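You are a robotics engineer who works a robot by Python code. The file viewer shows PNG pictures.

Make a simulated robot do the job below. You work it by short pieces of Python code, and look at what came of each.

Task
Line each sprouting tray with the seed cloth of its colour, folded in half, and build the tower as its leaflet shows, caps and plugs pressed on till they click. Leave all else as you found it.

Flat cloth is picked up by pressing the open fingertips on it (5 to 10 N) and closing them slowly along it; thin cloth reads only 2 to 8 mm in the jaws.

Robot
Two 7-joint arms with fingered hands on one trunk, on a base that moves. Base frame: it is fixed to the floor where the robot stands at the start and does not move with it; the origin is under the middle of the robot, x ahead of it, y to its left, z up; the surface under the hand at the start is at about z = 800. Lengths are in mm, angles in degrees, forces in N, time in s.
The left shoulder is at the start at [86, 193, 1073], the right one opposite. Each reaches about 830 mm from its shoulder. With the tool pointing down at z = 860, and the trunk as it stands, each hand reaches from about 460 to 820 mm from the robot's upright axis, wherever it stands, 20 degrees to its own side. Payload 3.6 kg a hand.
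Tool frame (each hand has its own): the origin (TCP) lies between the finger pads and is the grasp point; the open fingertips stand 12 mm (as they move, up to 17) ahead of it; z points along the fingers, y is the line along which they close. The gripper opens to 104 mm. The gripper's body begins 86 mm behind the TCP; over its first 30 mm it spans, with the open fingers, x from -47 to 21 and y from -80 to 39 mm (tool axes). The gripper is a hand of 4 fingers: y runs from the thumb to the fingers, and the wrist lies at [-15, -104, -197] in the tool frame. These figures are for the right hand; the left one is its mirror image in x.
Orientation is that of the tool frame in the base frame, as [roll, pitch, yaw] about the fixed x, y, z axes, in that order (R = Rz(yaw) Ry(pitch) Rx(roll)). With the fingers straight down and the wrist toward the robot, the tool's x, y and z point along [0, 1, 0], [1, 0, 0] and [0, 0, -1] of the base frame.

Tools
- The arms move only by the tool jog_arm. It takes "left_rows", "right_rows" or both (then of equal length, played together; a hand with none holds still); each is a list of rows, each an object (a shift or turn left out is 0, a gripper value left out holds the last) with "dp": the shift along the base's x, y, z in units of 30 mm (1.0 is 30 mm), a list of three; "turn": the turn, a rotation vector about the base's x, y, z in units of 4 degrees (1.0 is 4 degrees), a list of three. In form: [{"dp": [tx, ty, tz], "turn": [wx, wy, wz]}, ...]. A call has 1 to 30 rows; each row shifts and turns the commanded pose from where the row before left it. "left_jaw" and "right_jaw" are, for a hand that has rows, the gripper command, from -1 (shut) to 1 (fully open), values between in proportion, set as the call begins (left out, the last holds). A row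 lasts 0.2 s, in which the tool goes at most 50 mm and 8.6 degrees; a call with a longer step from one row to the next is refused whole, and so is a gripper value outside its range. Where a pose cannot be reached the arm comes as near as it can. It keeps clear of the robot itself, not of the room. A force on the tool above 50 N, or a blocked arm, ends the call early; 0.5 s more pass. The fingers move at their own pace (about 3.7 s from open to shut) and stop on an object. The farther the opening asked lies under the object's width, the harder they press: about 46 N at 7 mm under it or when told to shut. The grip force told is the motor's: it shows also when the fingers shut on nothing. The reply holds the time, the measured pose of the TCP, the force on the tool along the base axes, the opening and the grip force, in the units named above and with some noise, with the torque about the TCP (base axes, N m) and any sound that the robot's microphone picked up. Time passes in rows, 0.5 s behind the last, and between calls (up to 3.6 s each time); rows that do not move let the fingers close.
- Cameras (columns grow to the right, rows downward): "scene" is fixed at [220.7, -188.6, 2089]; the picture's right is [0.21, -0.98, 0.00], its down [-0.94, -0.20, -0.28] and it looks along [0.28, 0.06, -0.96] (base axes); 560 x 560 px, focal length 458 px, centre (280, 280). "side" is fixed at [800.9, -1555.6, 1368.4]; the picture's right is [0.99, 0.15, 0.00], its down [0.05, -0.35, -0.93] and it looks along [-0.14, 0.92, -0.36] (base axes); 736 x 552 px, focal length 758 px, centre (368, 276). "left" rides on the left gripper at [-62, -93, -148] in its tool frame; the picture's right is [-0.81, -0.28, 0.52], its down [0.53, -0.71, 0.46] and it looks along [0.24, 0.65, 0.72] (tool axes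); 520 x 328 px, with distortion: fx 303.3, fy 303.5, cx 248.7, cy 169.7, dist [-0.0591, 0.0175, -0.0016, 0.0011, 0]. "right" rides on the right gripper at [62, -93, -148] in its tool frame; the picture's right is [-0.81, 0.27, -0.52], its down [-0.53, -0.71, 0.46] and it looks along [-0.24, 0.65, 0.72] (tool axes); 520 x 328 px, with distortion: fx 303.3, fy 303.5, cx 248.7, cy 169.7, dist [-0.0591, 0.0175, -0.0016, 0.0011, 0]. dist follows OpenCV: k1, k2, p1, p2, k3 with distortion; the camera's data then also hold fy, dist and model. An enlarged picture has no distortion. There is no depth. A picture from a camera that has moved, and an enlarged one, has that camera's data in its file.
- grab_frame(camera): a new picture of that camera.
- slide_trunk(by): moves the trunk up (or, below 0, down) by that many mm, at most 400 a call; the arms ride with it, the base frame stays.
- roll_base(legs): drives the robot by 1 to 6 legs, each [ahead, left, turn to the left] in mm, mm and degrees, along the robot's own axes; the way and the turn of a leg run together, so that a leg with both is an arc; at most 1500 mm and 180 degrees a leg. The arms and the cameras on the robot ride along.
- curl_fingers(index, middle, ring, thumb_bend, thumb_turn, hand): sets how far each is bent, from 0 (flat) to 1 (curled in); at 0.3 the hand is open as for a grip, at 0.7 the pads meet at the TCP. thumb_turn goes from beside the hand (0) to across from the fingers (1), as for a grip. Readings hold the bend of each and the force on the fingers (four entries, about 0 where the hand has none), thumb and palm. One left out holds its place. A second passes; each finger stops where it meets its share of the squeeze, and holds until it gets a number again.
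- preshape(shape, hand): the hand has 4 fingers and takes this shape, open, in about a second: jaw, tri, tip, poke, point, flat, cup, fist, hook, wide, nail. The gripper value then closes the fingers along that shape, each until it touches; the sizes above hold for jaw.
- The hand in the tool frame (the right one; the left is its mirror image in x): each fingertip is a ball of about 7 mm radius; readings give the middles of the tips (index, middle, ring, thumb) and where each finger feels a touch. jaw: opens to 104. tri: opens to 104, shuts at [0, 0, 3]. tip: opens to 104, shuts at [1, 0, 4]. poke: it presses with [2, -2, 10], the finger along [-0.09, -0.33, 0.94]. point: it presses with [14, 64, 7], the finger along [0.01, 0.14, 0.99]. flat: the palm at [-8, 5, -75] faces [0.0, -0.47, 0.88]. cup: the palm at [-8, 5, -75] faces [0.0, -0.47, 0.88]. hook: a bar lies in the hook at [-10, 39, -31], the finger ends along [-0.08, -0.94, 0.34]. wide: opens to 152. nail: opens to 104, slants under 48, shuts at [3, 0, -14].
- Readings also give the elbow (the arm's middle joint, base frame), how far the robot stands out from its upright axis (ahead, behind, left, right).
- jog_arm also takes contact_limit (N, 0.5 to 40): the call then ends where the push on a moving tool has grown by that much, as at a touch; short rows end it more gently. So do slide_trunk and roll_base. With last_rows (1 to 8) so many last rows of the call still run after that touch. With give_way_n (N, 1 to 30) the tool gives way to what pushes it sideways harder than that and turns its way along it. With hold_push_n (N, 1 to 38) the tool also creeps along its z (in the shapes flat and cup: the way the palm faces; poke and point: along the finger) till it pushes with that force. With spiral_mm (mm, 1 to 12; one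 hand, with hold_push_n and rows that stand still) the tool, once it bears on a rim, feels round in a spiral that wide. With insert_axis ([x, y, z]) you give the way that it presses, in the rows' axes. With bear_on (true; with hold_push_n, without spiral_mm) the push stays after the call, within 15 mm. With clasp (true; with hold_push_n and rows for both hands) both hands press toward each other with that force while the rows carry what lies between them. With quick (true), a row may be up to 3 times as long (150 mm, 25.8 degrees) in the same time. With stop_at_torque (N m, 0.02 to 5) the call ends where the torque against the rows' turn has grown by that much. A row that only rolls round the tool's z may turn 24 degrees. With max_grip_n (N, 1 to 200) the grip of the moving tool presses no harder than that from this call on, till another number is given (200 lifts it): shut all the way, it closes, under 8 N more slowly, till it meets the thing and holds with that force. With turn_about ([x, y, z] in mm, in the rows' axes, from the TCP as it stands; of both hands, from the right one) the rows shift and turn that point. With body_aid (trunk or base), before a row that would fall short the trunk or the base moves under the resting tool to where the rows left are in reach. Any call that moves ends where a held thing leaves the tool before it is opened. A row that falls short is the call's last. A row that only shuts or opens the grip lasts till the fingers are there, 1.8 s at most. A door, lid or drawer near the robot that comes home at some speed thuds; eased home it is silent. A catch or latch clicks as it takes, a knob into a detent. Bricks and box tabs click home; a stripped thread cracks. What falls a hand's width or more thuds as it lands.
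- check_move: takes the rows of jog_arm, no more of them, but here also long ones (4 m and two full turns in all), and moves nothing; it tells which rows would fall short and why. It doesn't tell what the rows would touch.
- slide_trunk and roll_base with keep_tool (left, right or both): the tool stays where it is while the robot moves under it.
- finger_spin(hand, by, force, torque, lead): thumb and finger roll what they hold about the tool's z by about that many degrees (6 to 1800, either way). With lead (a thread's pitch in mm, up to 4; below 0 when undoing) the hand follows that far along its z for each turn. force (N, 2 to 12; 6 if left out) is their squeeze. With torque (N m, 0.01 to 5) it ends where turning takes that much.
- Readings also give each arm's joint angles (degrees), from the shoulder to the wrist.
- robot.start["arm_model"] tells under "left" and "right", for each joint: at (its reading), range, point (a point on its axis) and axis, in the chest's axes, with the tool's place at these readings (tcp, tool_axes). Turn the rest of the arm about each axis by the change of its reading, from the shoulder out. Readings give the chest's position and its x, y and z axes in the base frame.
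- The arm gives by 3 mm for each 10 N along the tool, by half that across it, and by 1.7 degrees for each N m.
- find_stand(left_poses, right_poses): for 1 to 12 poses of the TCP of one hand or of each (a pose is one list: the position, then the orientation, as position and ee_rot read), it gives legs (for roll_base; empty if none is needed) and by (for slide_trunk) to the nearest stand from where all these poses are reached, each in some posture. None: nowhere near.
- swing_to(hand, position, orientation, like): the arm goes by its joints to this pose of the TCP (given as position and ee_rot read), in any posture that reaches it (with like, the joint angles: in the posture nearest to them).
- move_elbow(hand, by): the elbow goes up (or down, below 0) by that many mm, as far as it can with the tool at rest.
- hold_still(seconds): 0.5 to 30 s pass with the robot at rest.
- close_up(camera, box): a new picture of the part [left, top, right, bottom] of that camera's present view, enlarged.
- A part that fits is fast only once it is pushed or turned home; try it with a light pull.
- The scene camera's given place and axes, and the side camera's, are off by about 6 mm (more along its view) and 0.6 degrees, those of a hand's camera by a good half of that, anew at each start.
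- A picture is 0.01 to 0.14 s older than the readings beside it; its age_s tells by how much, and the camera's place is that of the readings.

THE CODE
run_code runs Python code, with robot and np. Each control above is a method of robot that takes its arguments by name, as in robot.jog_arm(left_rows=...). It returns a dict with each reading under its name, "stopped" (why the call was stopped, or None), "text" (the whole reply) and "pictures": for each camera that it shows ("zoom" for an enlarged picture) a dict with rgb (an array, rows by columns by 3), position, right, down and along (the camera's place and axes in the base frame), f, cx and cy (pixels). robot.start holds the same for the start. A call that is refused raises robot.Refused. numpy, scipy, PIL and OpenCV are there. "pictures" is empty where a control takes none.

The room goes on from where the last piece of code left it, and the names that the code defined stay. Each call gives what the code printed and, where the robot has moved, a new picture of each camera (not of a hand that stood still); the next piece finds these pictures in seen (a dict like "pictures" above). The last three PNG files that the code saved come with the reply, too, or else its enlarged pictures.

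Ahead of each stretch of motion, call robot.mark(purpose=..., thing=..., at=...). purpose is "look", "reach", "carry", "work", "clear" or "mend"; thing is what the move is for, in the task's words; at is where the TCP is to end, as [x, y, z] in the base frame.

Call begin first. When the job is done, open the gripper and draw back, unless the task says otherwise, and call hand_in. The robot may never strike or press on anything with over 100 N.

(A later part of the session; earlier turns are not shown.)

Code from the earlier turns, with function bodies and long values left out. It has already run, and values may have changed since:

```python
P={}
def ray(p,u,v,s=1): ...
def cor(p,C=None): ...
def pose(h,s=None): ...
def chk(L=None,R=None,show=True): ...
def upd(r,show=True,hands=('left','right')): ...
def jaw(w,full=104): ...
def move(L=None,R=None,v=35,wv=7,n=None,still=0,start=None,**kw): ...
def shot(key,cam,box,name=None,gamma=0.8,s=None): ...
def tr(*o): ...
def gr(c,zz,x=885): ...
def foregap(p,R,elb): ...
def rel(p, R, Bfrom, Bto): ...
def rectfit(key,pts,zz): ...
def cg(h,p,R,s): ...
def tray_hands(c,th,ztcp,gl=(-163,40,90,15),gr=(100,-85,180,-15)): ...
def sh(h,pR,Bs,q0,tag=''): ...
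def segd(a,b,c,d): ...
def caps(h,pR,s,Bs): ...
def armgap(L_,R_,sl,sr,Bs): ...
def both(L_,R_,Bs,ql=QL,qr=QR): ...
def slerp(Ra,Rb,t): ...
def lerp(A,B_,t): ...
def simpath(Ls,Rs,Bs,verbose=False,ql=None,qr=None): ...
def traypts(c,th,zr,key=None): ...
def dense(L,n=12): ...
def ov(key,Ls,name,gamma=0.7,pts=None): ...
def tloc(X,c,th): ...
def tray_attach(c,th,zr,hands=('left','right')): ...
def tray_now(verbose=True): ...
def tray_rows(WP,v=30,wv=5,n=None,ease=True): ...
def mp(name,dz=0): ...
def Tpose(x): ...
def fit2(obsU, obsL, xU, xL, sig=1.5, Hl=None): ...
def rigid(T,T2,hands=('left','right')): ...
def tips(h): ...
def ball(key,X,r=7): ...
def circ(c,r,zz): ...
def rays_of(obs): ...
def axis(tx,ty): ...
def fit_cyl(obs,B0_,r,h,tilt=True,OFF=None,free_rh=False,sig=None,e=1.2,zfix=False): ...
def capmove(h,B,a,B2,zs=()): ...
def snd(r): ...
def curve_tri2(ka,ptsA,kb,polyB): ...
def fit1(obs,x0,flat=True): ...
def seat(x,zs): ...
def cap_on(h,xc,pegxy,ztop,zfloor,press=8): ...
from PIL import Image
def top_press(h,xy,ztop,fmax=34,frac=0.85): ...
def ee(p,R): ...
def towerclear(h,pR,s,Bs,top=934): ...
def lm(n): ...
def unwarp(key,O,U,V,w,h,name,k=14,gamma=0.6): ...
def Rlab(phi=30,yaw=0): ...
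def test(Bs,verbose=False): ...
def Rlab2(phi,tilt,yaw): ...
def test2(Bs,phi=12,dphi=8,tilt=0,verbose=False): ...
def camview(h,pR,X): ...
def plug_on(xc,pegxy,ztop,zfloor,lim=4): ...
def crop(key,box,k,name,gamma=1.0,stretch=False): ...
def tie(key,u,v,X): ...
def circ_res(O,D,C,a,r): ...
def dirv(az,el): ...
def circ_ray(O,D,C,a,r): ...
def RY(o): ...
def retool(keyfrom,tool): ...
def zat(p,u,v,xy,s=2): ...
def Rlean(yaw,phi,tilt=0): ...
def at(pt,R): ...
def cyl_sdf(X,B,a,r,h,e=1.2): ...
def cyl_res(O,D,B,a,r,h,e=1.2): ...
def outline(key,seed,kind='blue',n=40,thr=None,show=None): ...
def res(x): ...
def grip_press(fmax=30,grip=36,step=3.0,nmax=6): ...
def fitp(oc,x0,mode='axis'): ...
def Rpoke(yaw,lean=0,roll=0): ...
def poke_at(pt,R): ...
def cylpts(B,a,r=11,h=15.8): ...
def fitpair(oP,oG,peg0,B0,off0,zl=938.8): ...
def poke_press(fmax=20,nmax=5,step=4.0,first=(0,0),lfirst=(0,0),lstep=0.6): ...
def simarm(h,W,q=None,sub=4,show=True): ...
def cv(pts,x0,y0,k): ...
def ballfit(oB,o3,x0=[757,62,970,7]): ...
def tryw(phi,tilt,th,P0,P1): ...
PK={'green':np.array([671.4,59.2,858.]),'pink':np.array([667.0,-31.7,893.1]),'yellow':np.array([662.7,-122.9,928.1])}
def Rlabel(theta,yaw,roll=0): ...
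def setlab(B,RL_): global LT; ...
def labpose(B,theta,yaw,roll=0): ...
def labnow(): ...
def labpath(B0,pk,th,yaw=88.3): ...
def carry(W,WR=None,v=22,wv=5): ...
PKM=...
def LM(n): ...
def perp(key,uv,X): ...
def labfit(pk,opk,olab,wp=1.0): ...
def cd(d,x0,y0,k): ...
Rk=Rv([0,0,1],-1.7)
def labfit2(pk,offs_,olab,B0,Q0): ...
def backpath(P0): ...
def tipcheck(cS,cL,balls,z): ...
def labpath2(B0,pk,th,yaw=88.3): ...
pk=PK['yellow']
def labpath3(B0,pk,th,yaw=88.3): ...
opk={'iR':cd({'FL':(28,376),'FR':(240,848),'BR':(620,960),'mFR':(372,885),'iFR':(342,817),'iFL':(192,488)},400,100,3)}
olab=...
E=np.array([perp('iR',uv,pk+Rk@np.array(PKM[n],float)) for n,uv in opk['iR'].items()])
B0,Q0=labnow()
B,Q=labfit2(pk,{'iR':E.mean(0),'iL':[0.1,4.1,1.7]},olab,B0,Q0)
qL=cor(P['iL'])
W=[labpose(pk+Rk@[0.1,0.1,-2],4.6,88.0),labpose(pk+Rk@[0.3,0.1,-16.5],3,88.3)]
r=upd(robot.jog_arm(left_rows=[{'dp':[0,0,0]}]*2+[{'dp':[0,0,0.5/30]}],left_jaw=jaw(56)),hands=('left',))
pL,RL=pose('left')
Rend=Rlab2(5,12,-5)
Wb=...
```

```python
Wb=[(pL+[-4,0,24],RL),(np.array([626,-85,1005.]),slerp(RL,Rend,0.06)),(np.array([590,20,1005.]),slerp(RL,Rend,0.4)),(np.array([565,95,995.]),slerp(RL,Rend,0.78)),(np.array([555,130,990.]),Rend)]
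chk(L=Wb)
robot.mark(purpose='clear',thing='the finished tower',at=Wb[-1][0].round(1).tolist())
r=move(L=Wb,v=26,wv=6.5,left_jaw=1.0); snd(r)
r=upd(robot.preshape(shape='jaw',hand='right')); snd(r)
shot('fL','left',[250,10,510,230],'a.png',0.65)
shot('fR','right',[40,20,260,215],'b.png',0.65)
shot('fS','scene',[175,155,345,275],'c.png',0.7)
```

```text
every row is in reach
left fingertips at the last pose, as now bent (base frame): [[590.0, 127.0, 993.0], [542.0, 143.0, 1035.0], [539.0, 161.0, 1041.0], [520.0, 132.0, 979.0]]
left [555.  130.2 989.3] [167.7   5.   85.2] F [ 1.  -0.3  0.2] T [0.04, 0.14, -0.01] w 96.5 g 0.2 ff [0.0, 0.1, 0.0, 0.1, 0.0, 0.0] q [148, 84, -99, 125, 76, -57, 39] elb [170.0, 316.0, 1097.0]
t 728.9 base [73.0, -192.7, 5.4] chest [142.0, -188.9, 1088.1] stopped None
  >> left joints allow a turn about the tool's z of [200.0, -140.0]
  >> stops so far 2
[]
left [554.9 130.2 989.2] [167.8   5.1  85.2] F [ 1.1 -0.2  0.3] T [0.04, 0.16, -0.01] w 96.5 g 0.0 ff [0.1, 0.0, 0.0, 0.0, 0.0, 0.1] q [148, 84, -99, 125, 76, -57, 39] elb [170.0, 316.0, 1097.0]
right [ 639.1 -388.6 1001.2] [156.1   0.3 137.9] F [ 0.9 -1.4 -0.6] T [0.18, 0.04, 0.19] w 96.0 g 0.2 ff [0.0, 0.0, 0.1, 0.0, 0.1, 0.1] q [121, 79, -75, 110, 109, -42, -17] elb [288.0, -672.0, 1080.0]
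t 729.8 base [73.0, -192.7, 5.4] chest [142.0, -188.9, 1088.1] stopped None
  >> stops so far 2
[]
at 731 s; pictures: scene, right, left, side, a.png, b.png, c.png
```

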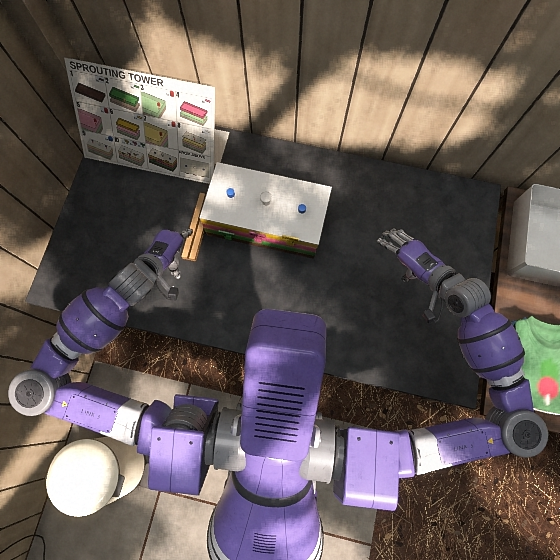

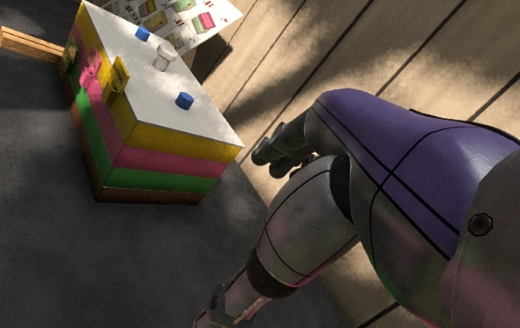

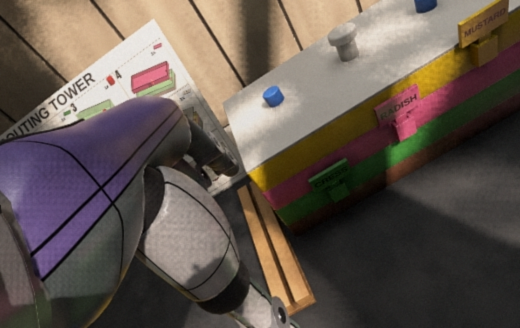

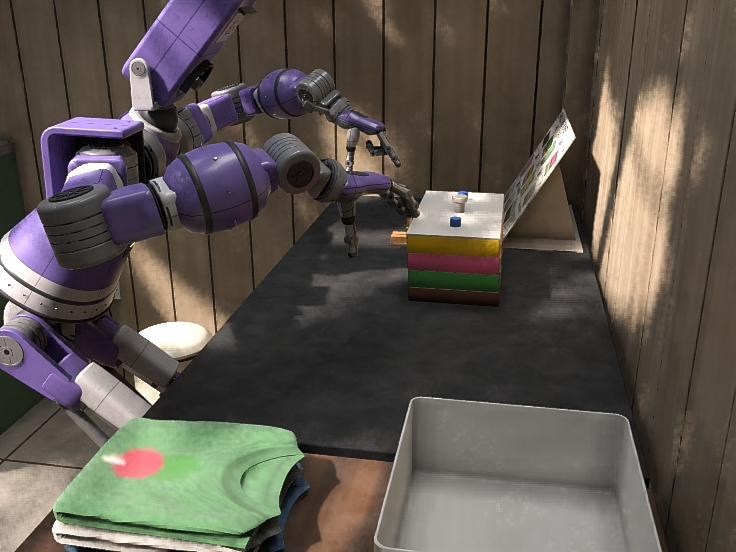

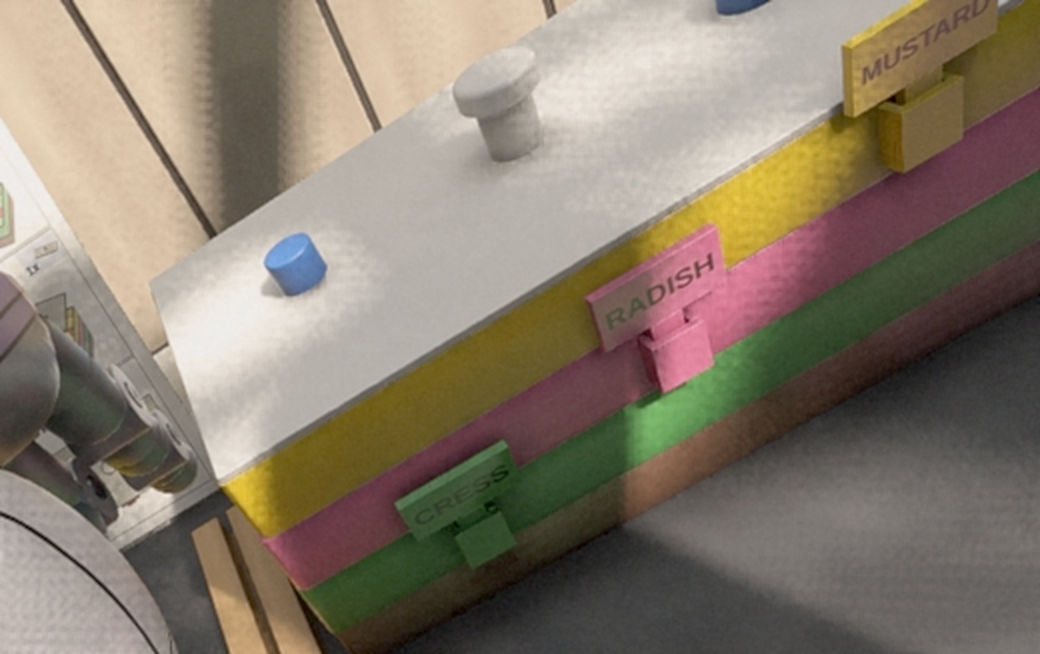

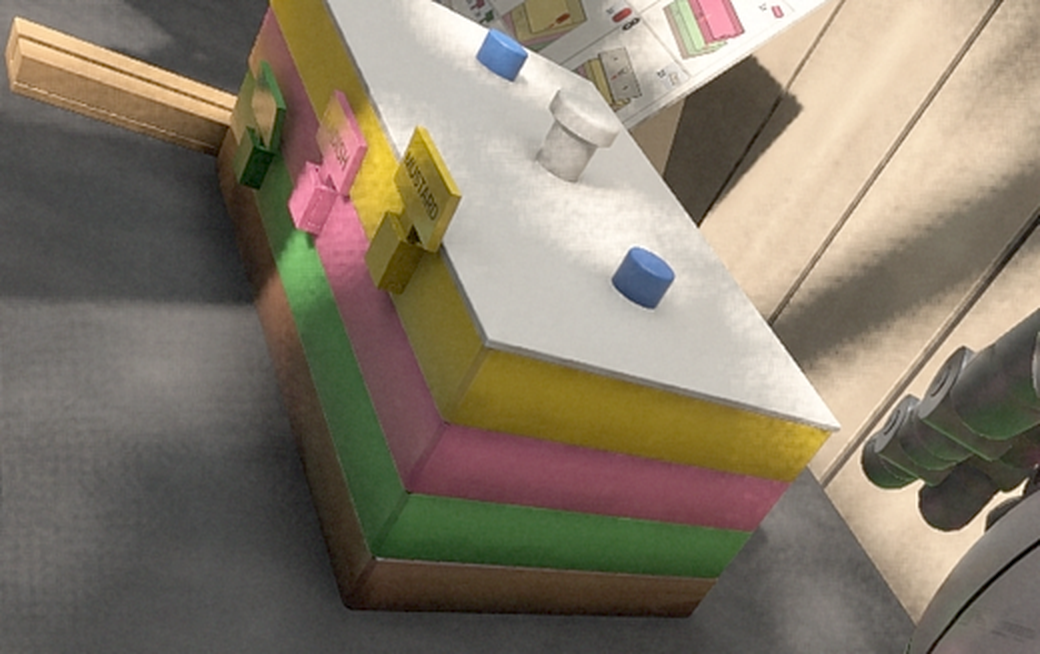

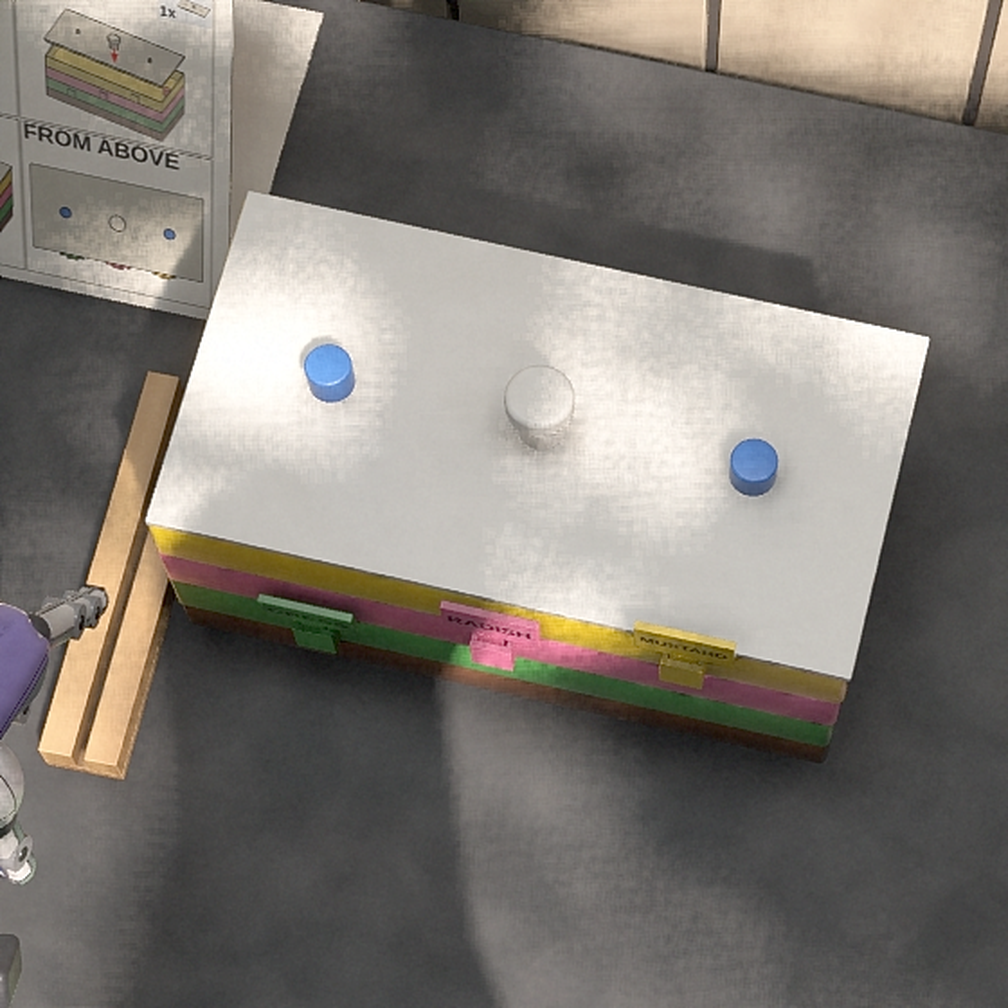

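```python
shot('fq','side',[395,175,515,310],'a.png',0.7)
shot('lf','scene',[80,125,220,185],'b.png',0.8)
im0=robot.start['pictures']['scene']['rgb']; im1=robot.grab_frame(camera='scene')['pictures']['scene']['rgb']
Image.fromarray(np.hstack([im0,im1])).resize((1680,840),Image.LANCZOS).save('c.png')
```

```text
at 734 s; pictures: a.png, b.png, c.png
```

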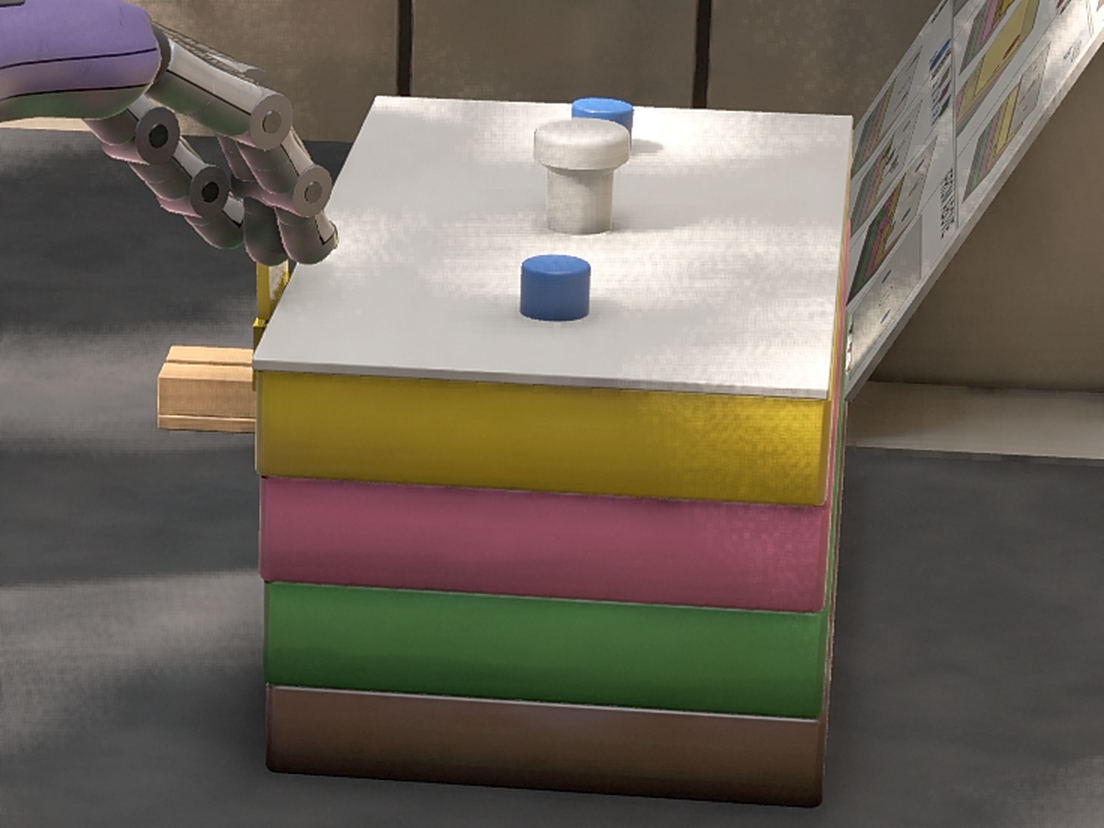

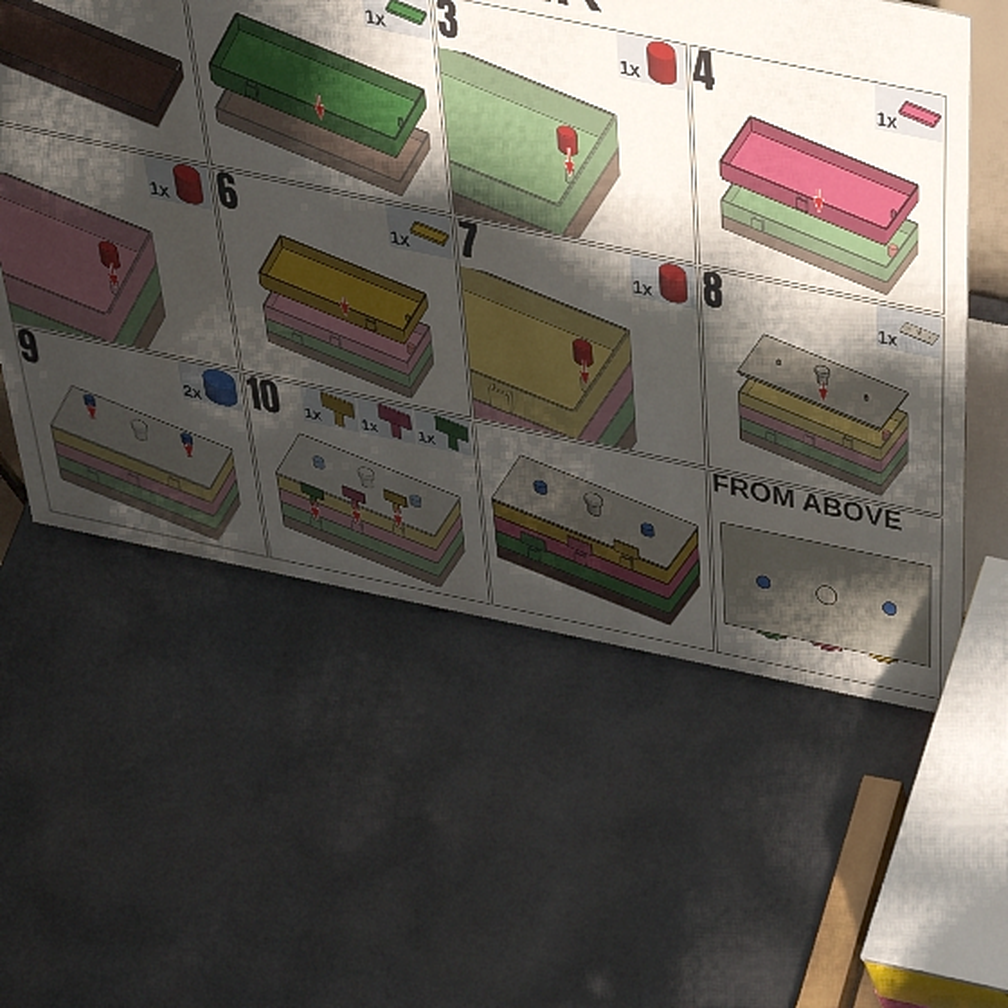

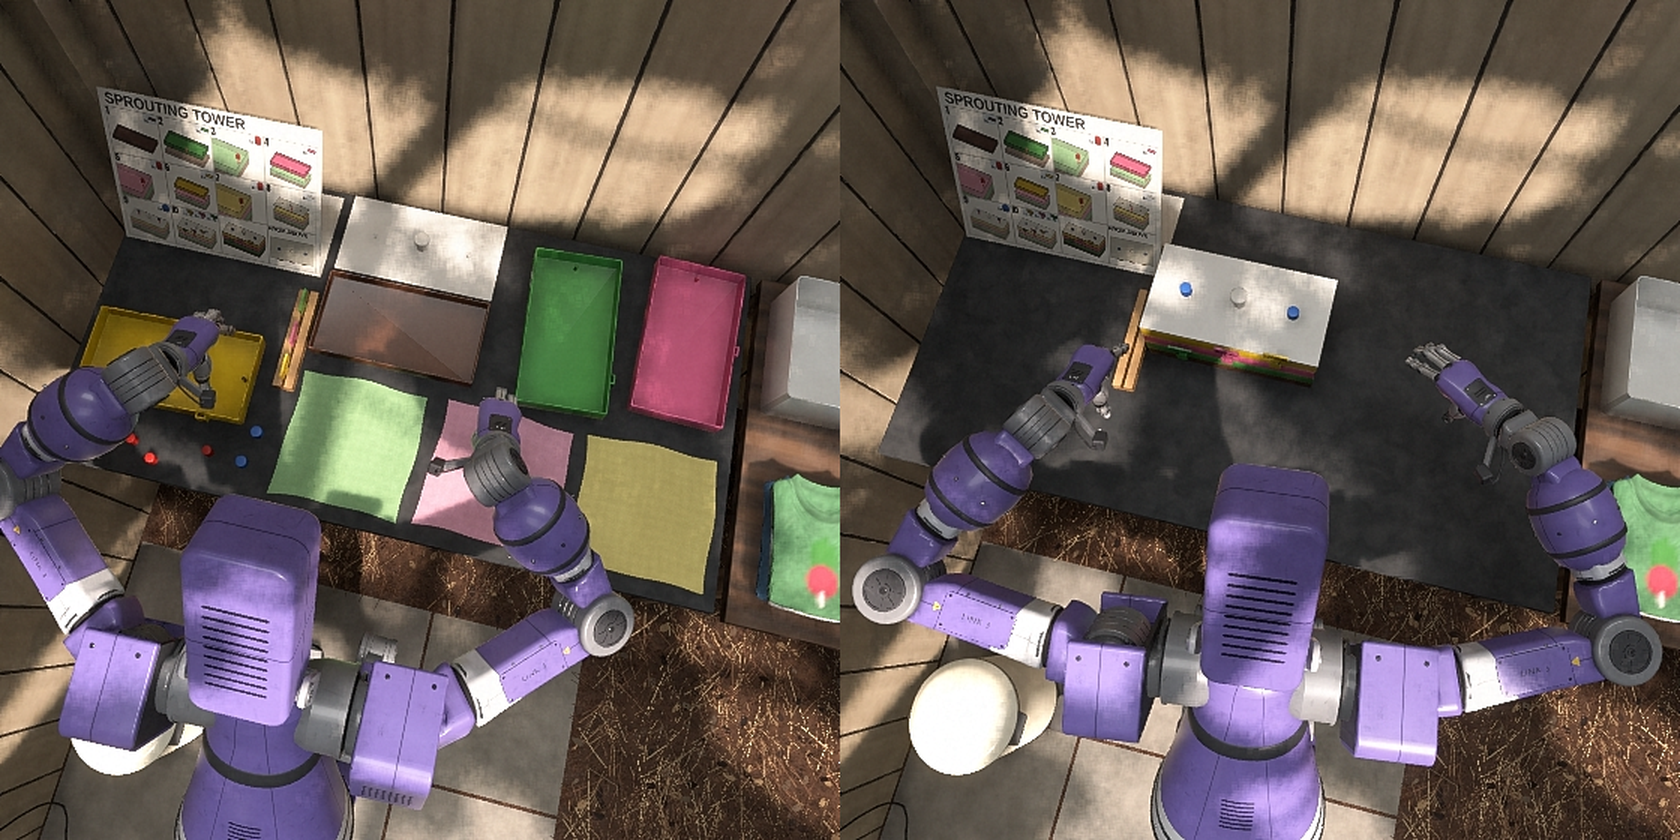

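```python
print('left plug top z',tr(('fS',329,366),('fq',603,104)),'right plug top z',tr(('fS',753,459),('fq',556,263)))
for c,fs,fr in (('green',[(258,598),(351,621)],[(262,62),(279,103)]),('pink',[(440,608),(537,628)],[(334,92),(359,149)]),('yellow',[(634,627),(734,648)],[(416,127),(451,193)])):
    pts=[tr(('fS',*a),('fR',*b)) for a,b in zip(fs,fr)]
    z=np.mean([p[0][2] for p in pts]); print(c,[np.round(p[0],1).tolist() for p in pts],[round(float(p[1][0]),1) for p in pts],'stem depth',round(PK[c][2]-(z-48),1))
shot('z1','left',[300,145,360,210],'a.png',0.55)
shot('z2','right',[120,15,170,75],'b.png',0.7)
```

```text
left plug top z (array([758.68,  62.48, 956.08]), array([0.3, 0.3])) right plug top z (array([ 751.96, -136.41,  955.02]), array([0.2, 0.2]))
green [[666.6, 82.6, 887.1], [663.6, 36.3, 889.7]] [0.0, 0.4] stem depth 17.6
pink [[665.7, -8.3, 922.2], [665.1, -53.9, 921.5]] [0.2, 0.0] stem depth 19.3
yellow [[660.1, -100.0, 957.6], [658.8, -145.4, 958.2]] [0.2, 0.4] stem depth 18.2
at 736 s; pictures: a.png, b.png
```

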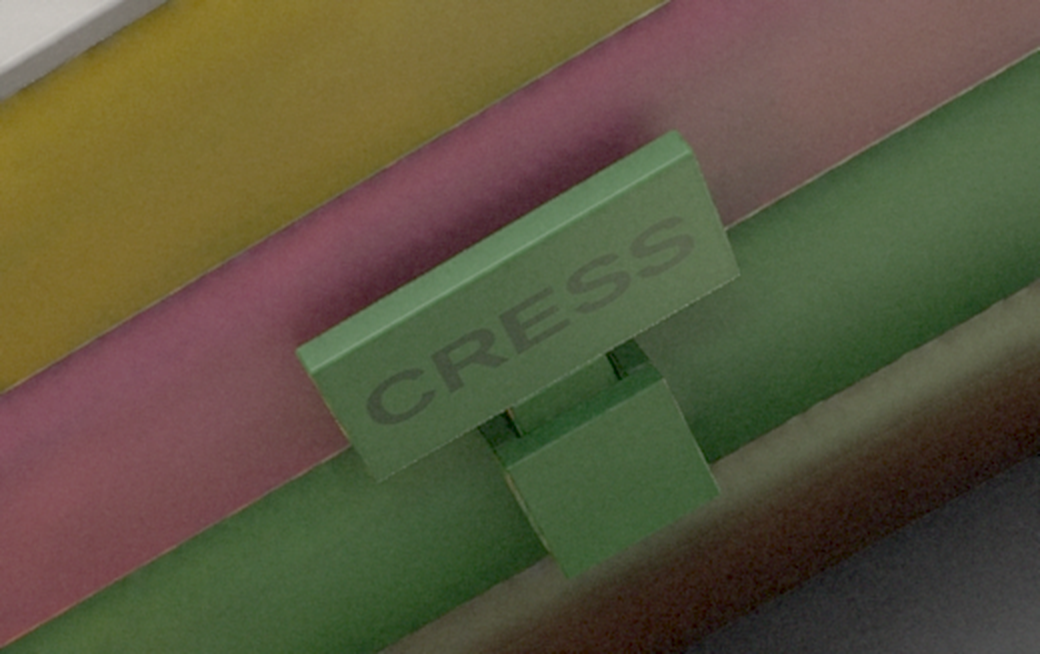

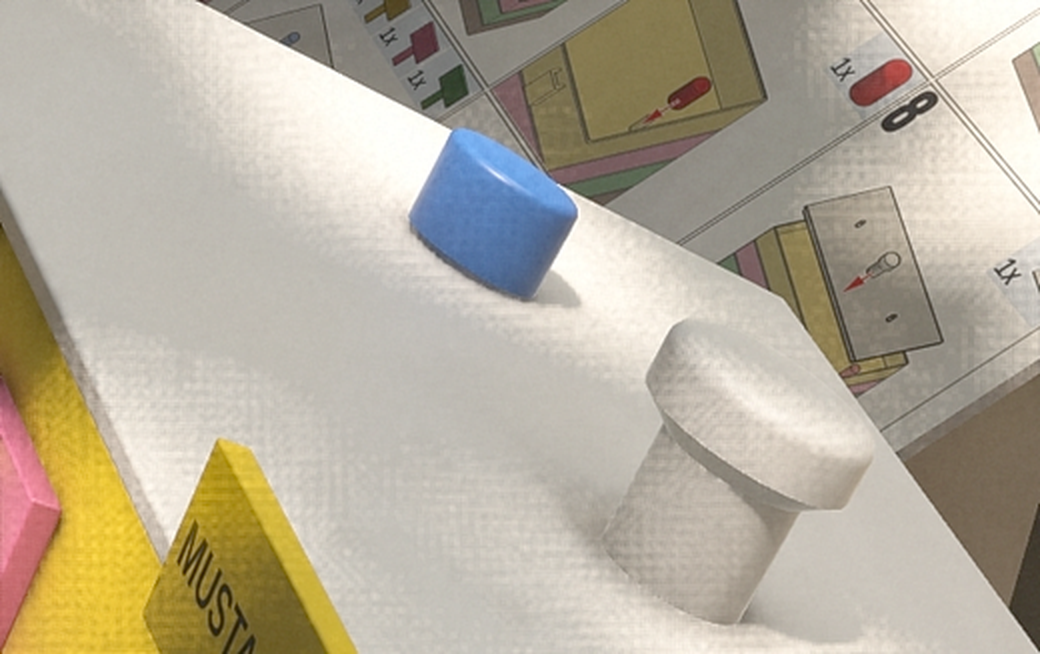

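```python
shot('z1','left',[255,82,293,112],'a.png',0.8)
shot('z2','right',[128,22,160,46],'b.png',0.8)
shot('z3','right',[168,88,202,114],'c.png',0.8)
```

```text
at 739 s; pictures: a.png, b.png, c.png
```

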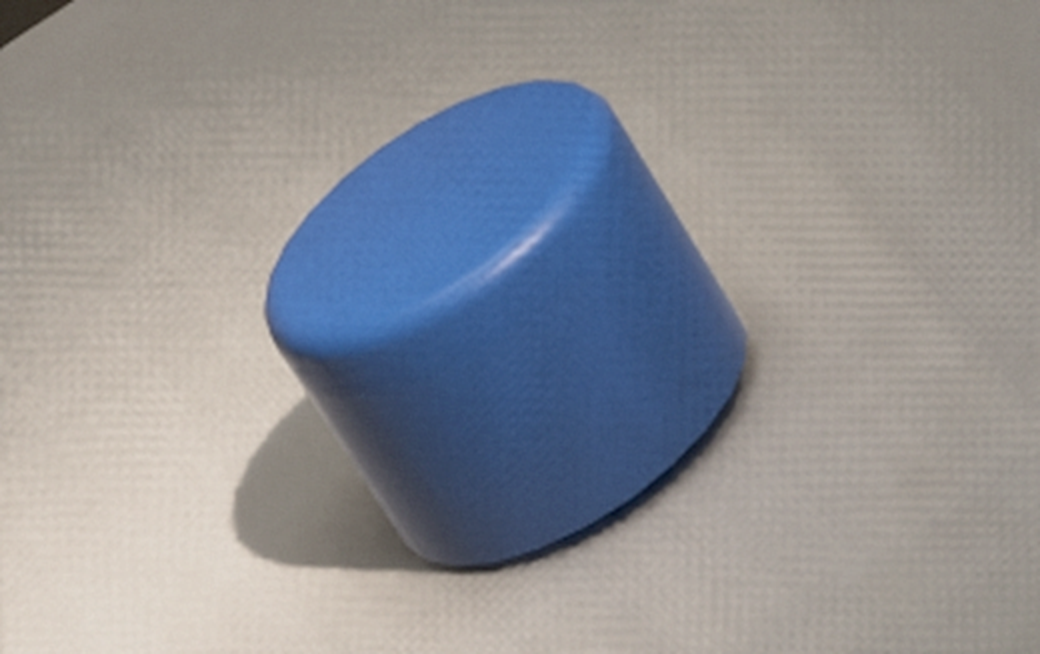

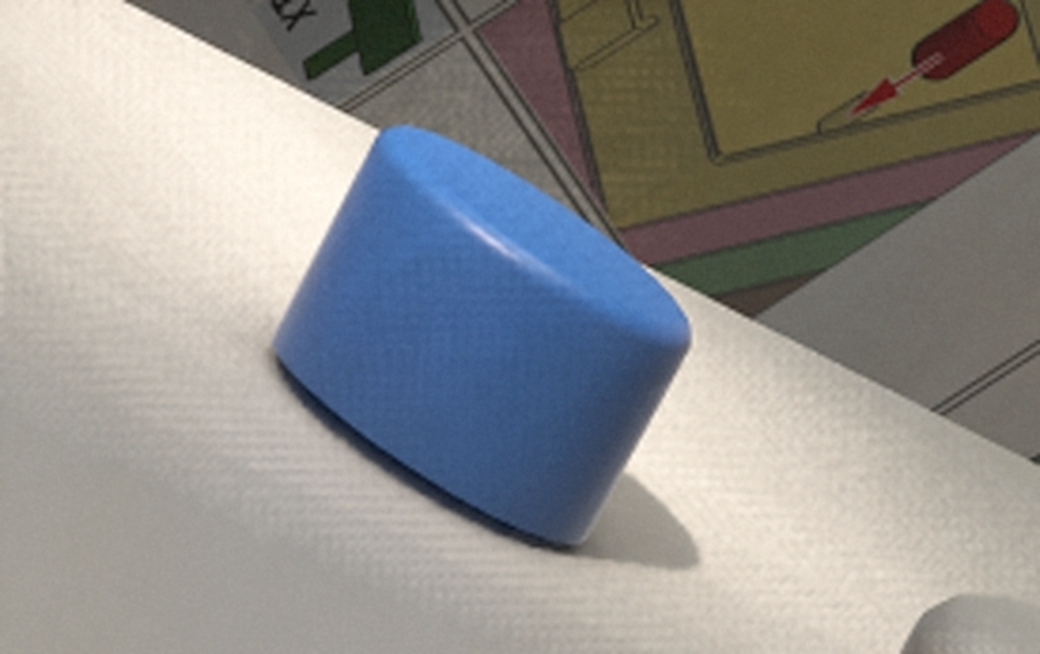

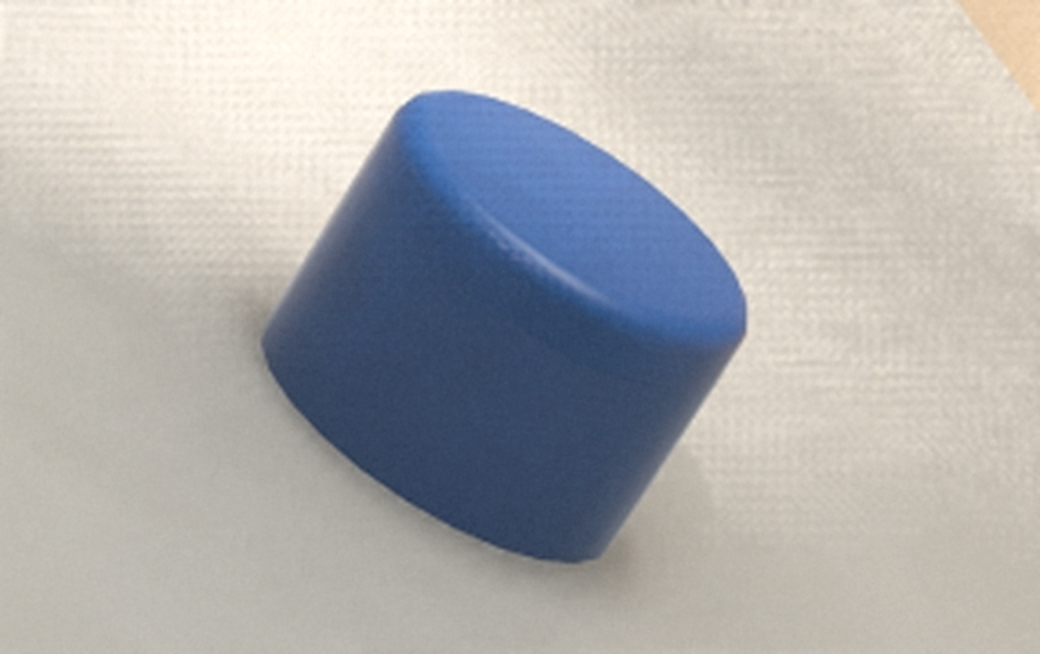

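```python
oL={'z1':[(264,308),(275,265),(320,200),(390,140),(470,97),(540,80),(585,87),(610,108),(680,225),(746,338),(742,375),(700,440),(620,508),(540,550),(470,566),(425,559),(400,530),(335,430),(272,335)],
'z2':[(378,135),(400,124),(440,134),(520,178),(600,232),(660,282),(688,320),(690,345),(635,450),(583,543),(560,545),(490,517),(400,460),(320,400),(280,364),(272,346),(325,240)]}
shot('z4','scene',[220,183,240,203],'a.png'); shot('z5','side',[452,184,474,202],'b.png')
xL=fit_cyl(oL,np.array([758.3,62.7,939.3]),10.98,15.8,sig=2.0)
oR={'z3':[(398,110),(420,94),(455,90),(520,108),(600,152),(680,215),(730,272),(747,315),(743,337),(670,450),(600,557),(570,563),(500,549),(420,508),(340,452),(285,395),(262,345),(330,225)]}
xR=fit_cyl(oR,np.array([752,-136.5,938.9]),10.98,15.8,zfix=True)
```

```text
B [758.24  62.21 940.28] tilt [1.6 1.9] r,h 10.98 15.8 rms 0.09 {'z1': [0.4, -1.0, -0.2], 'z2': [-0.4, 1.0, 0.2]}
B [ 752.19 -137.02  938.9 ] tilt [0.6 0.3] r,h 10.97 15.8 rms 0.07
at 742 s; pictures: a.png, b.png
```

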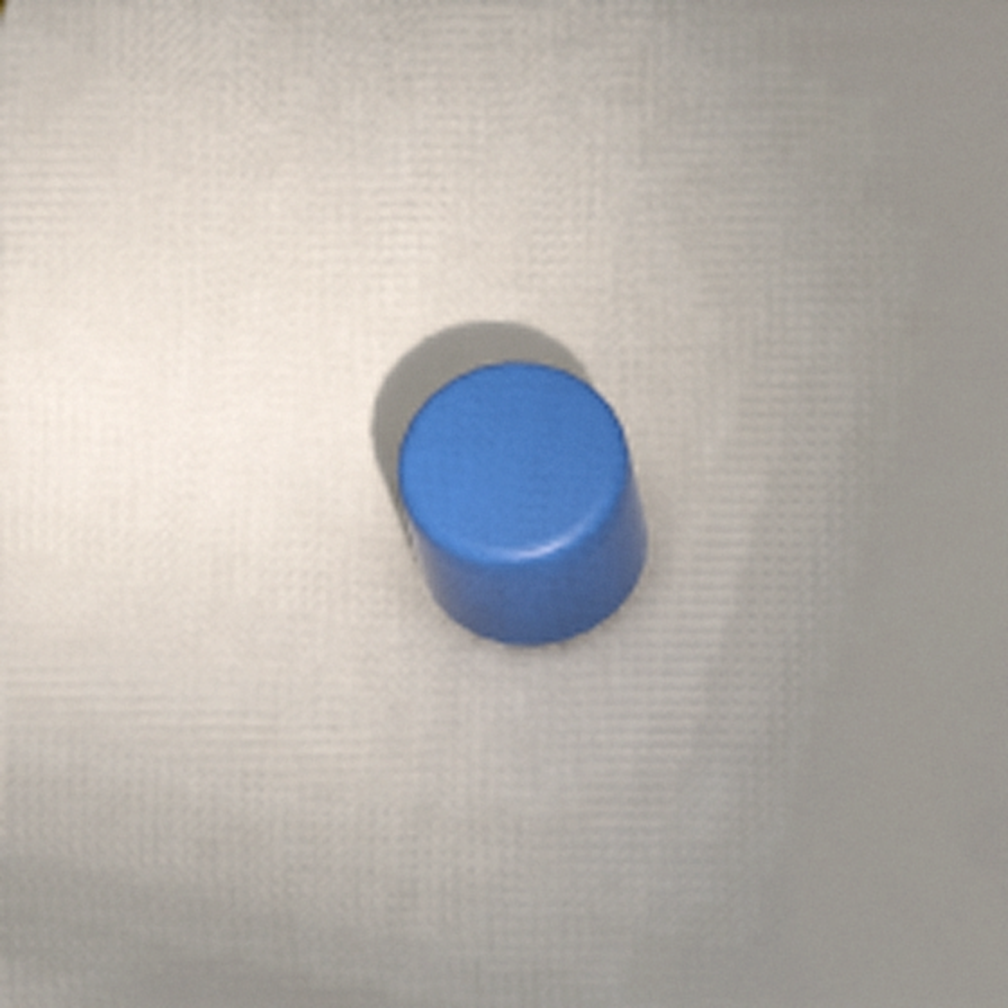

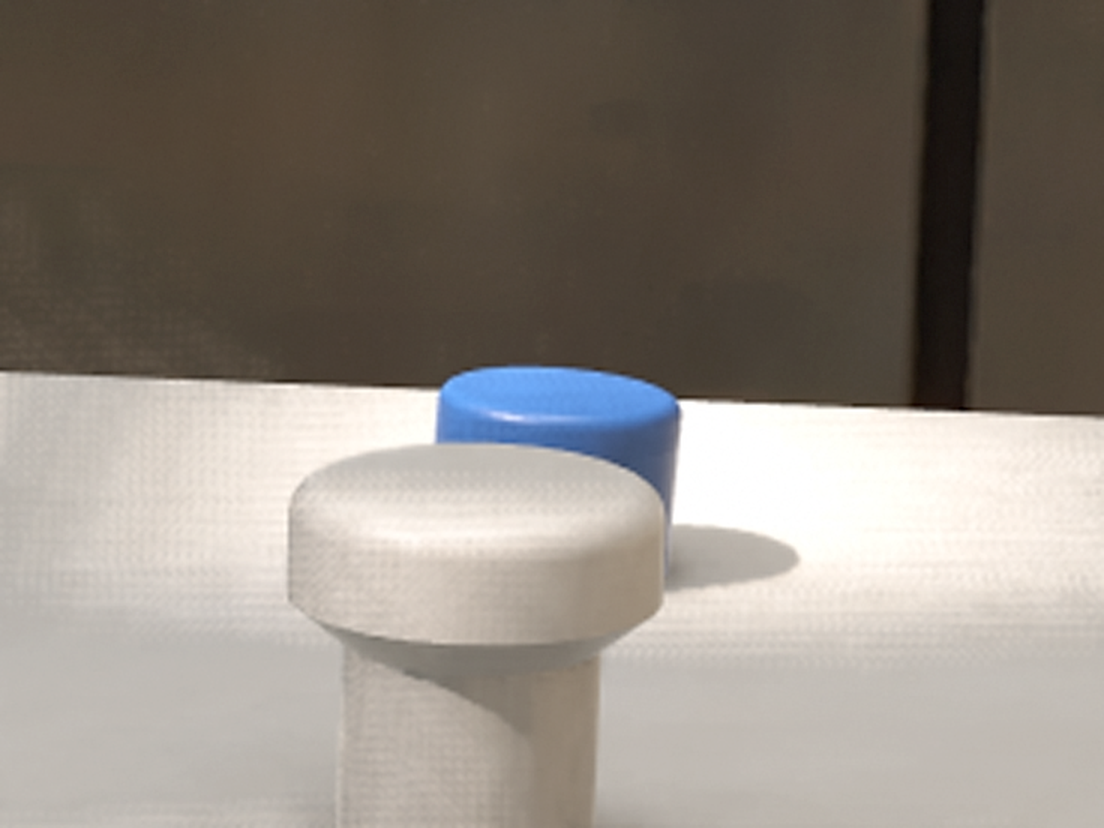

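Request:
hand_in()

```text
Handed in.
```

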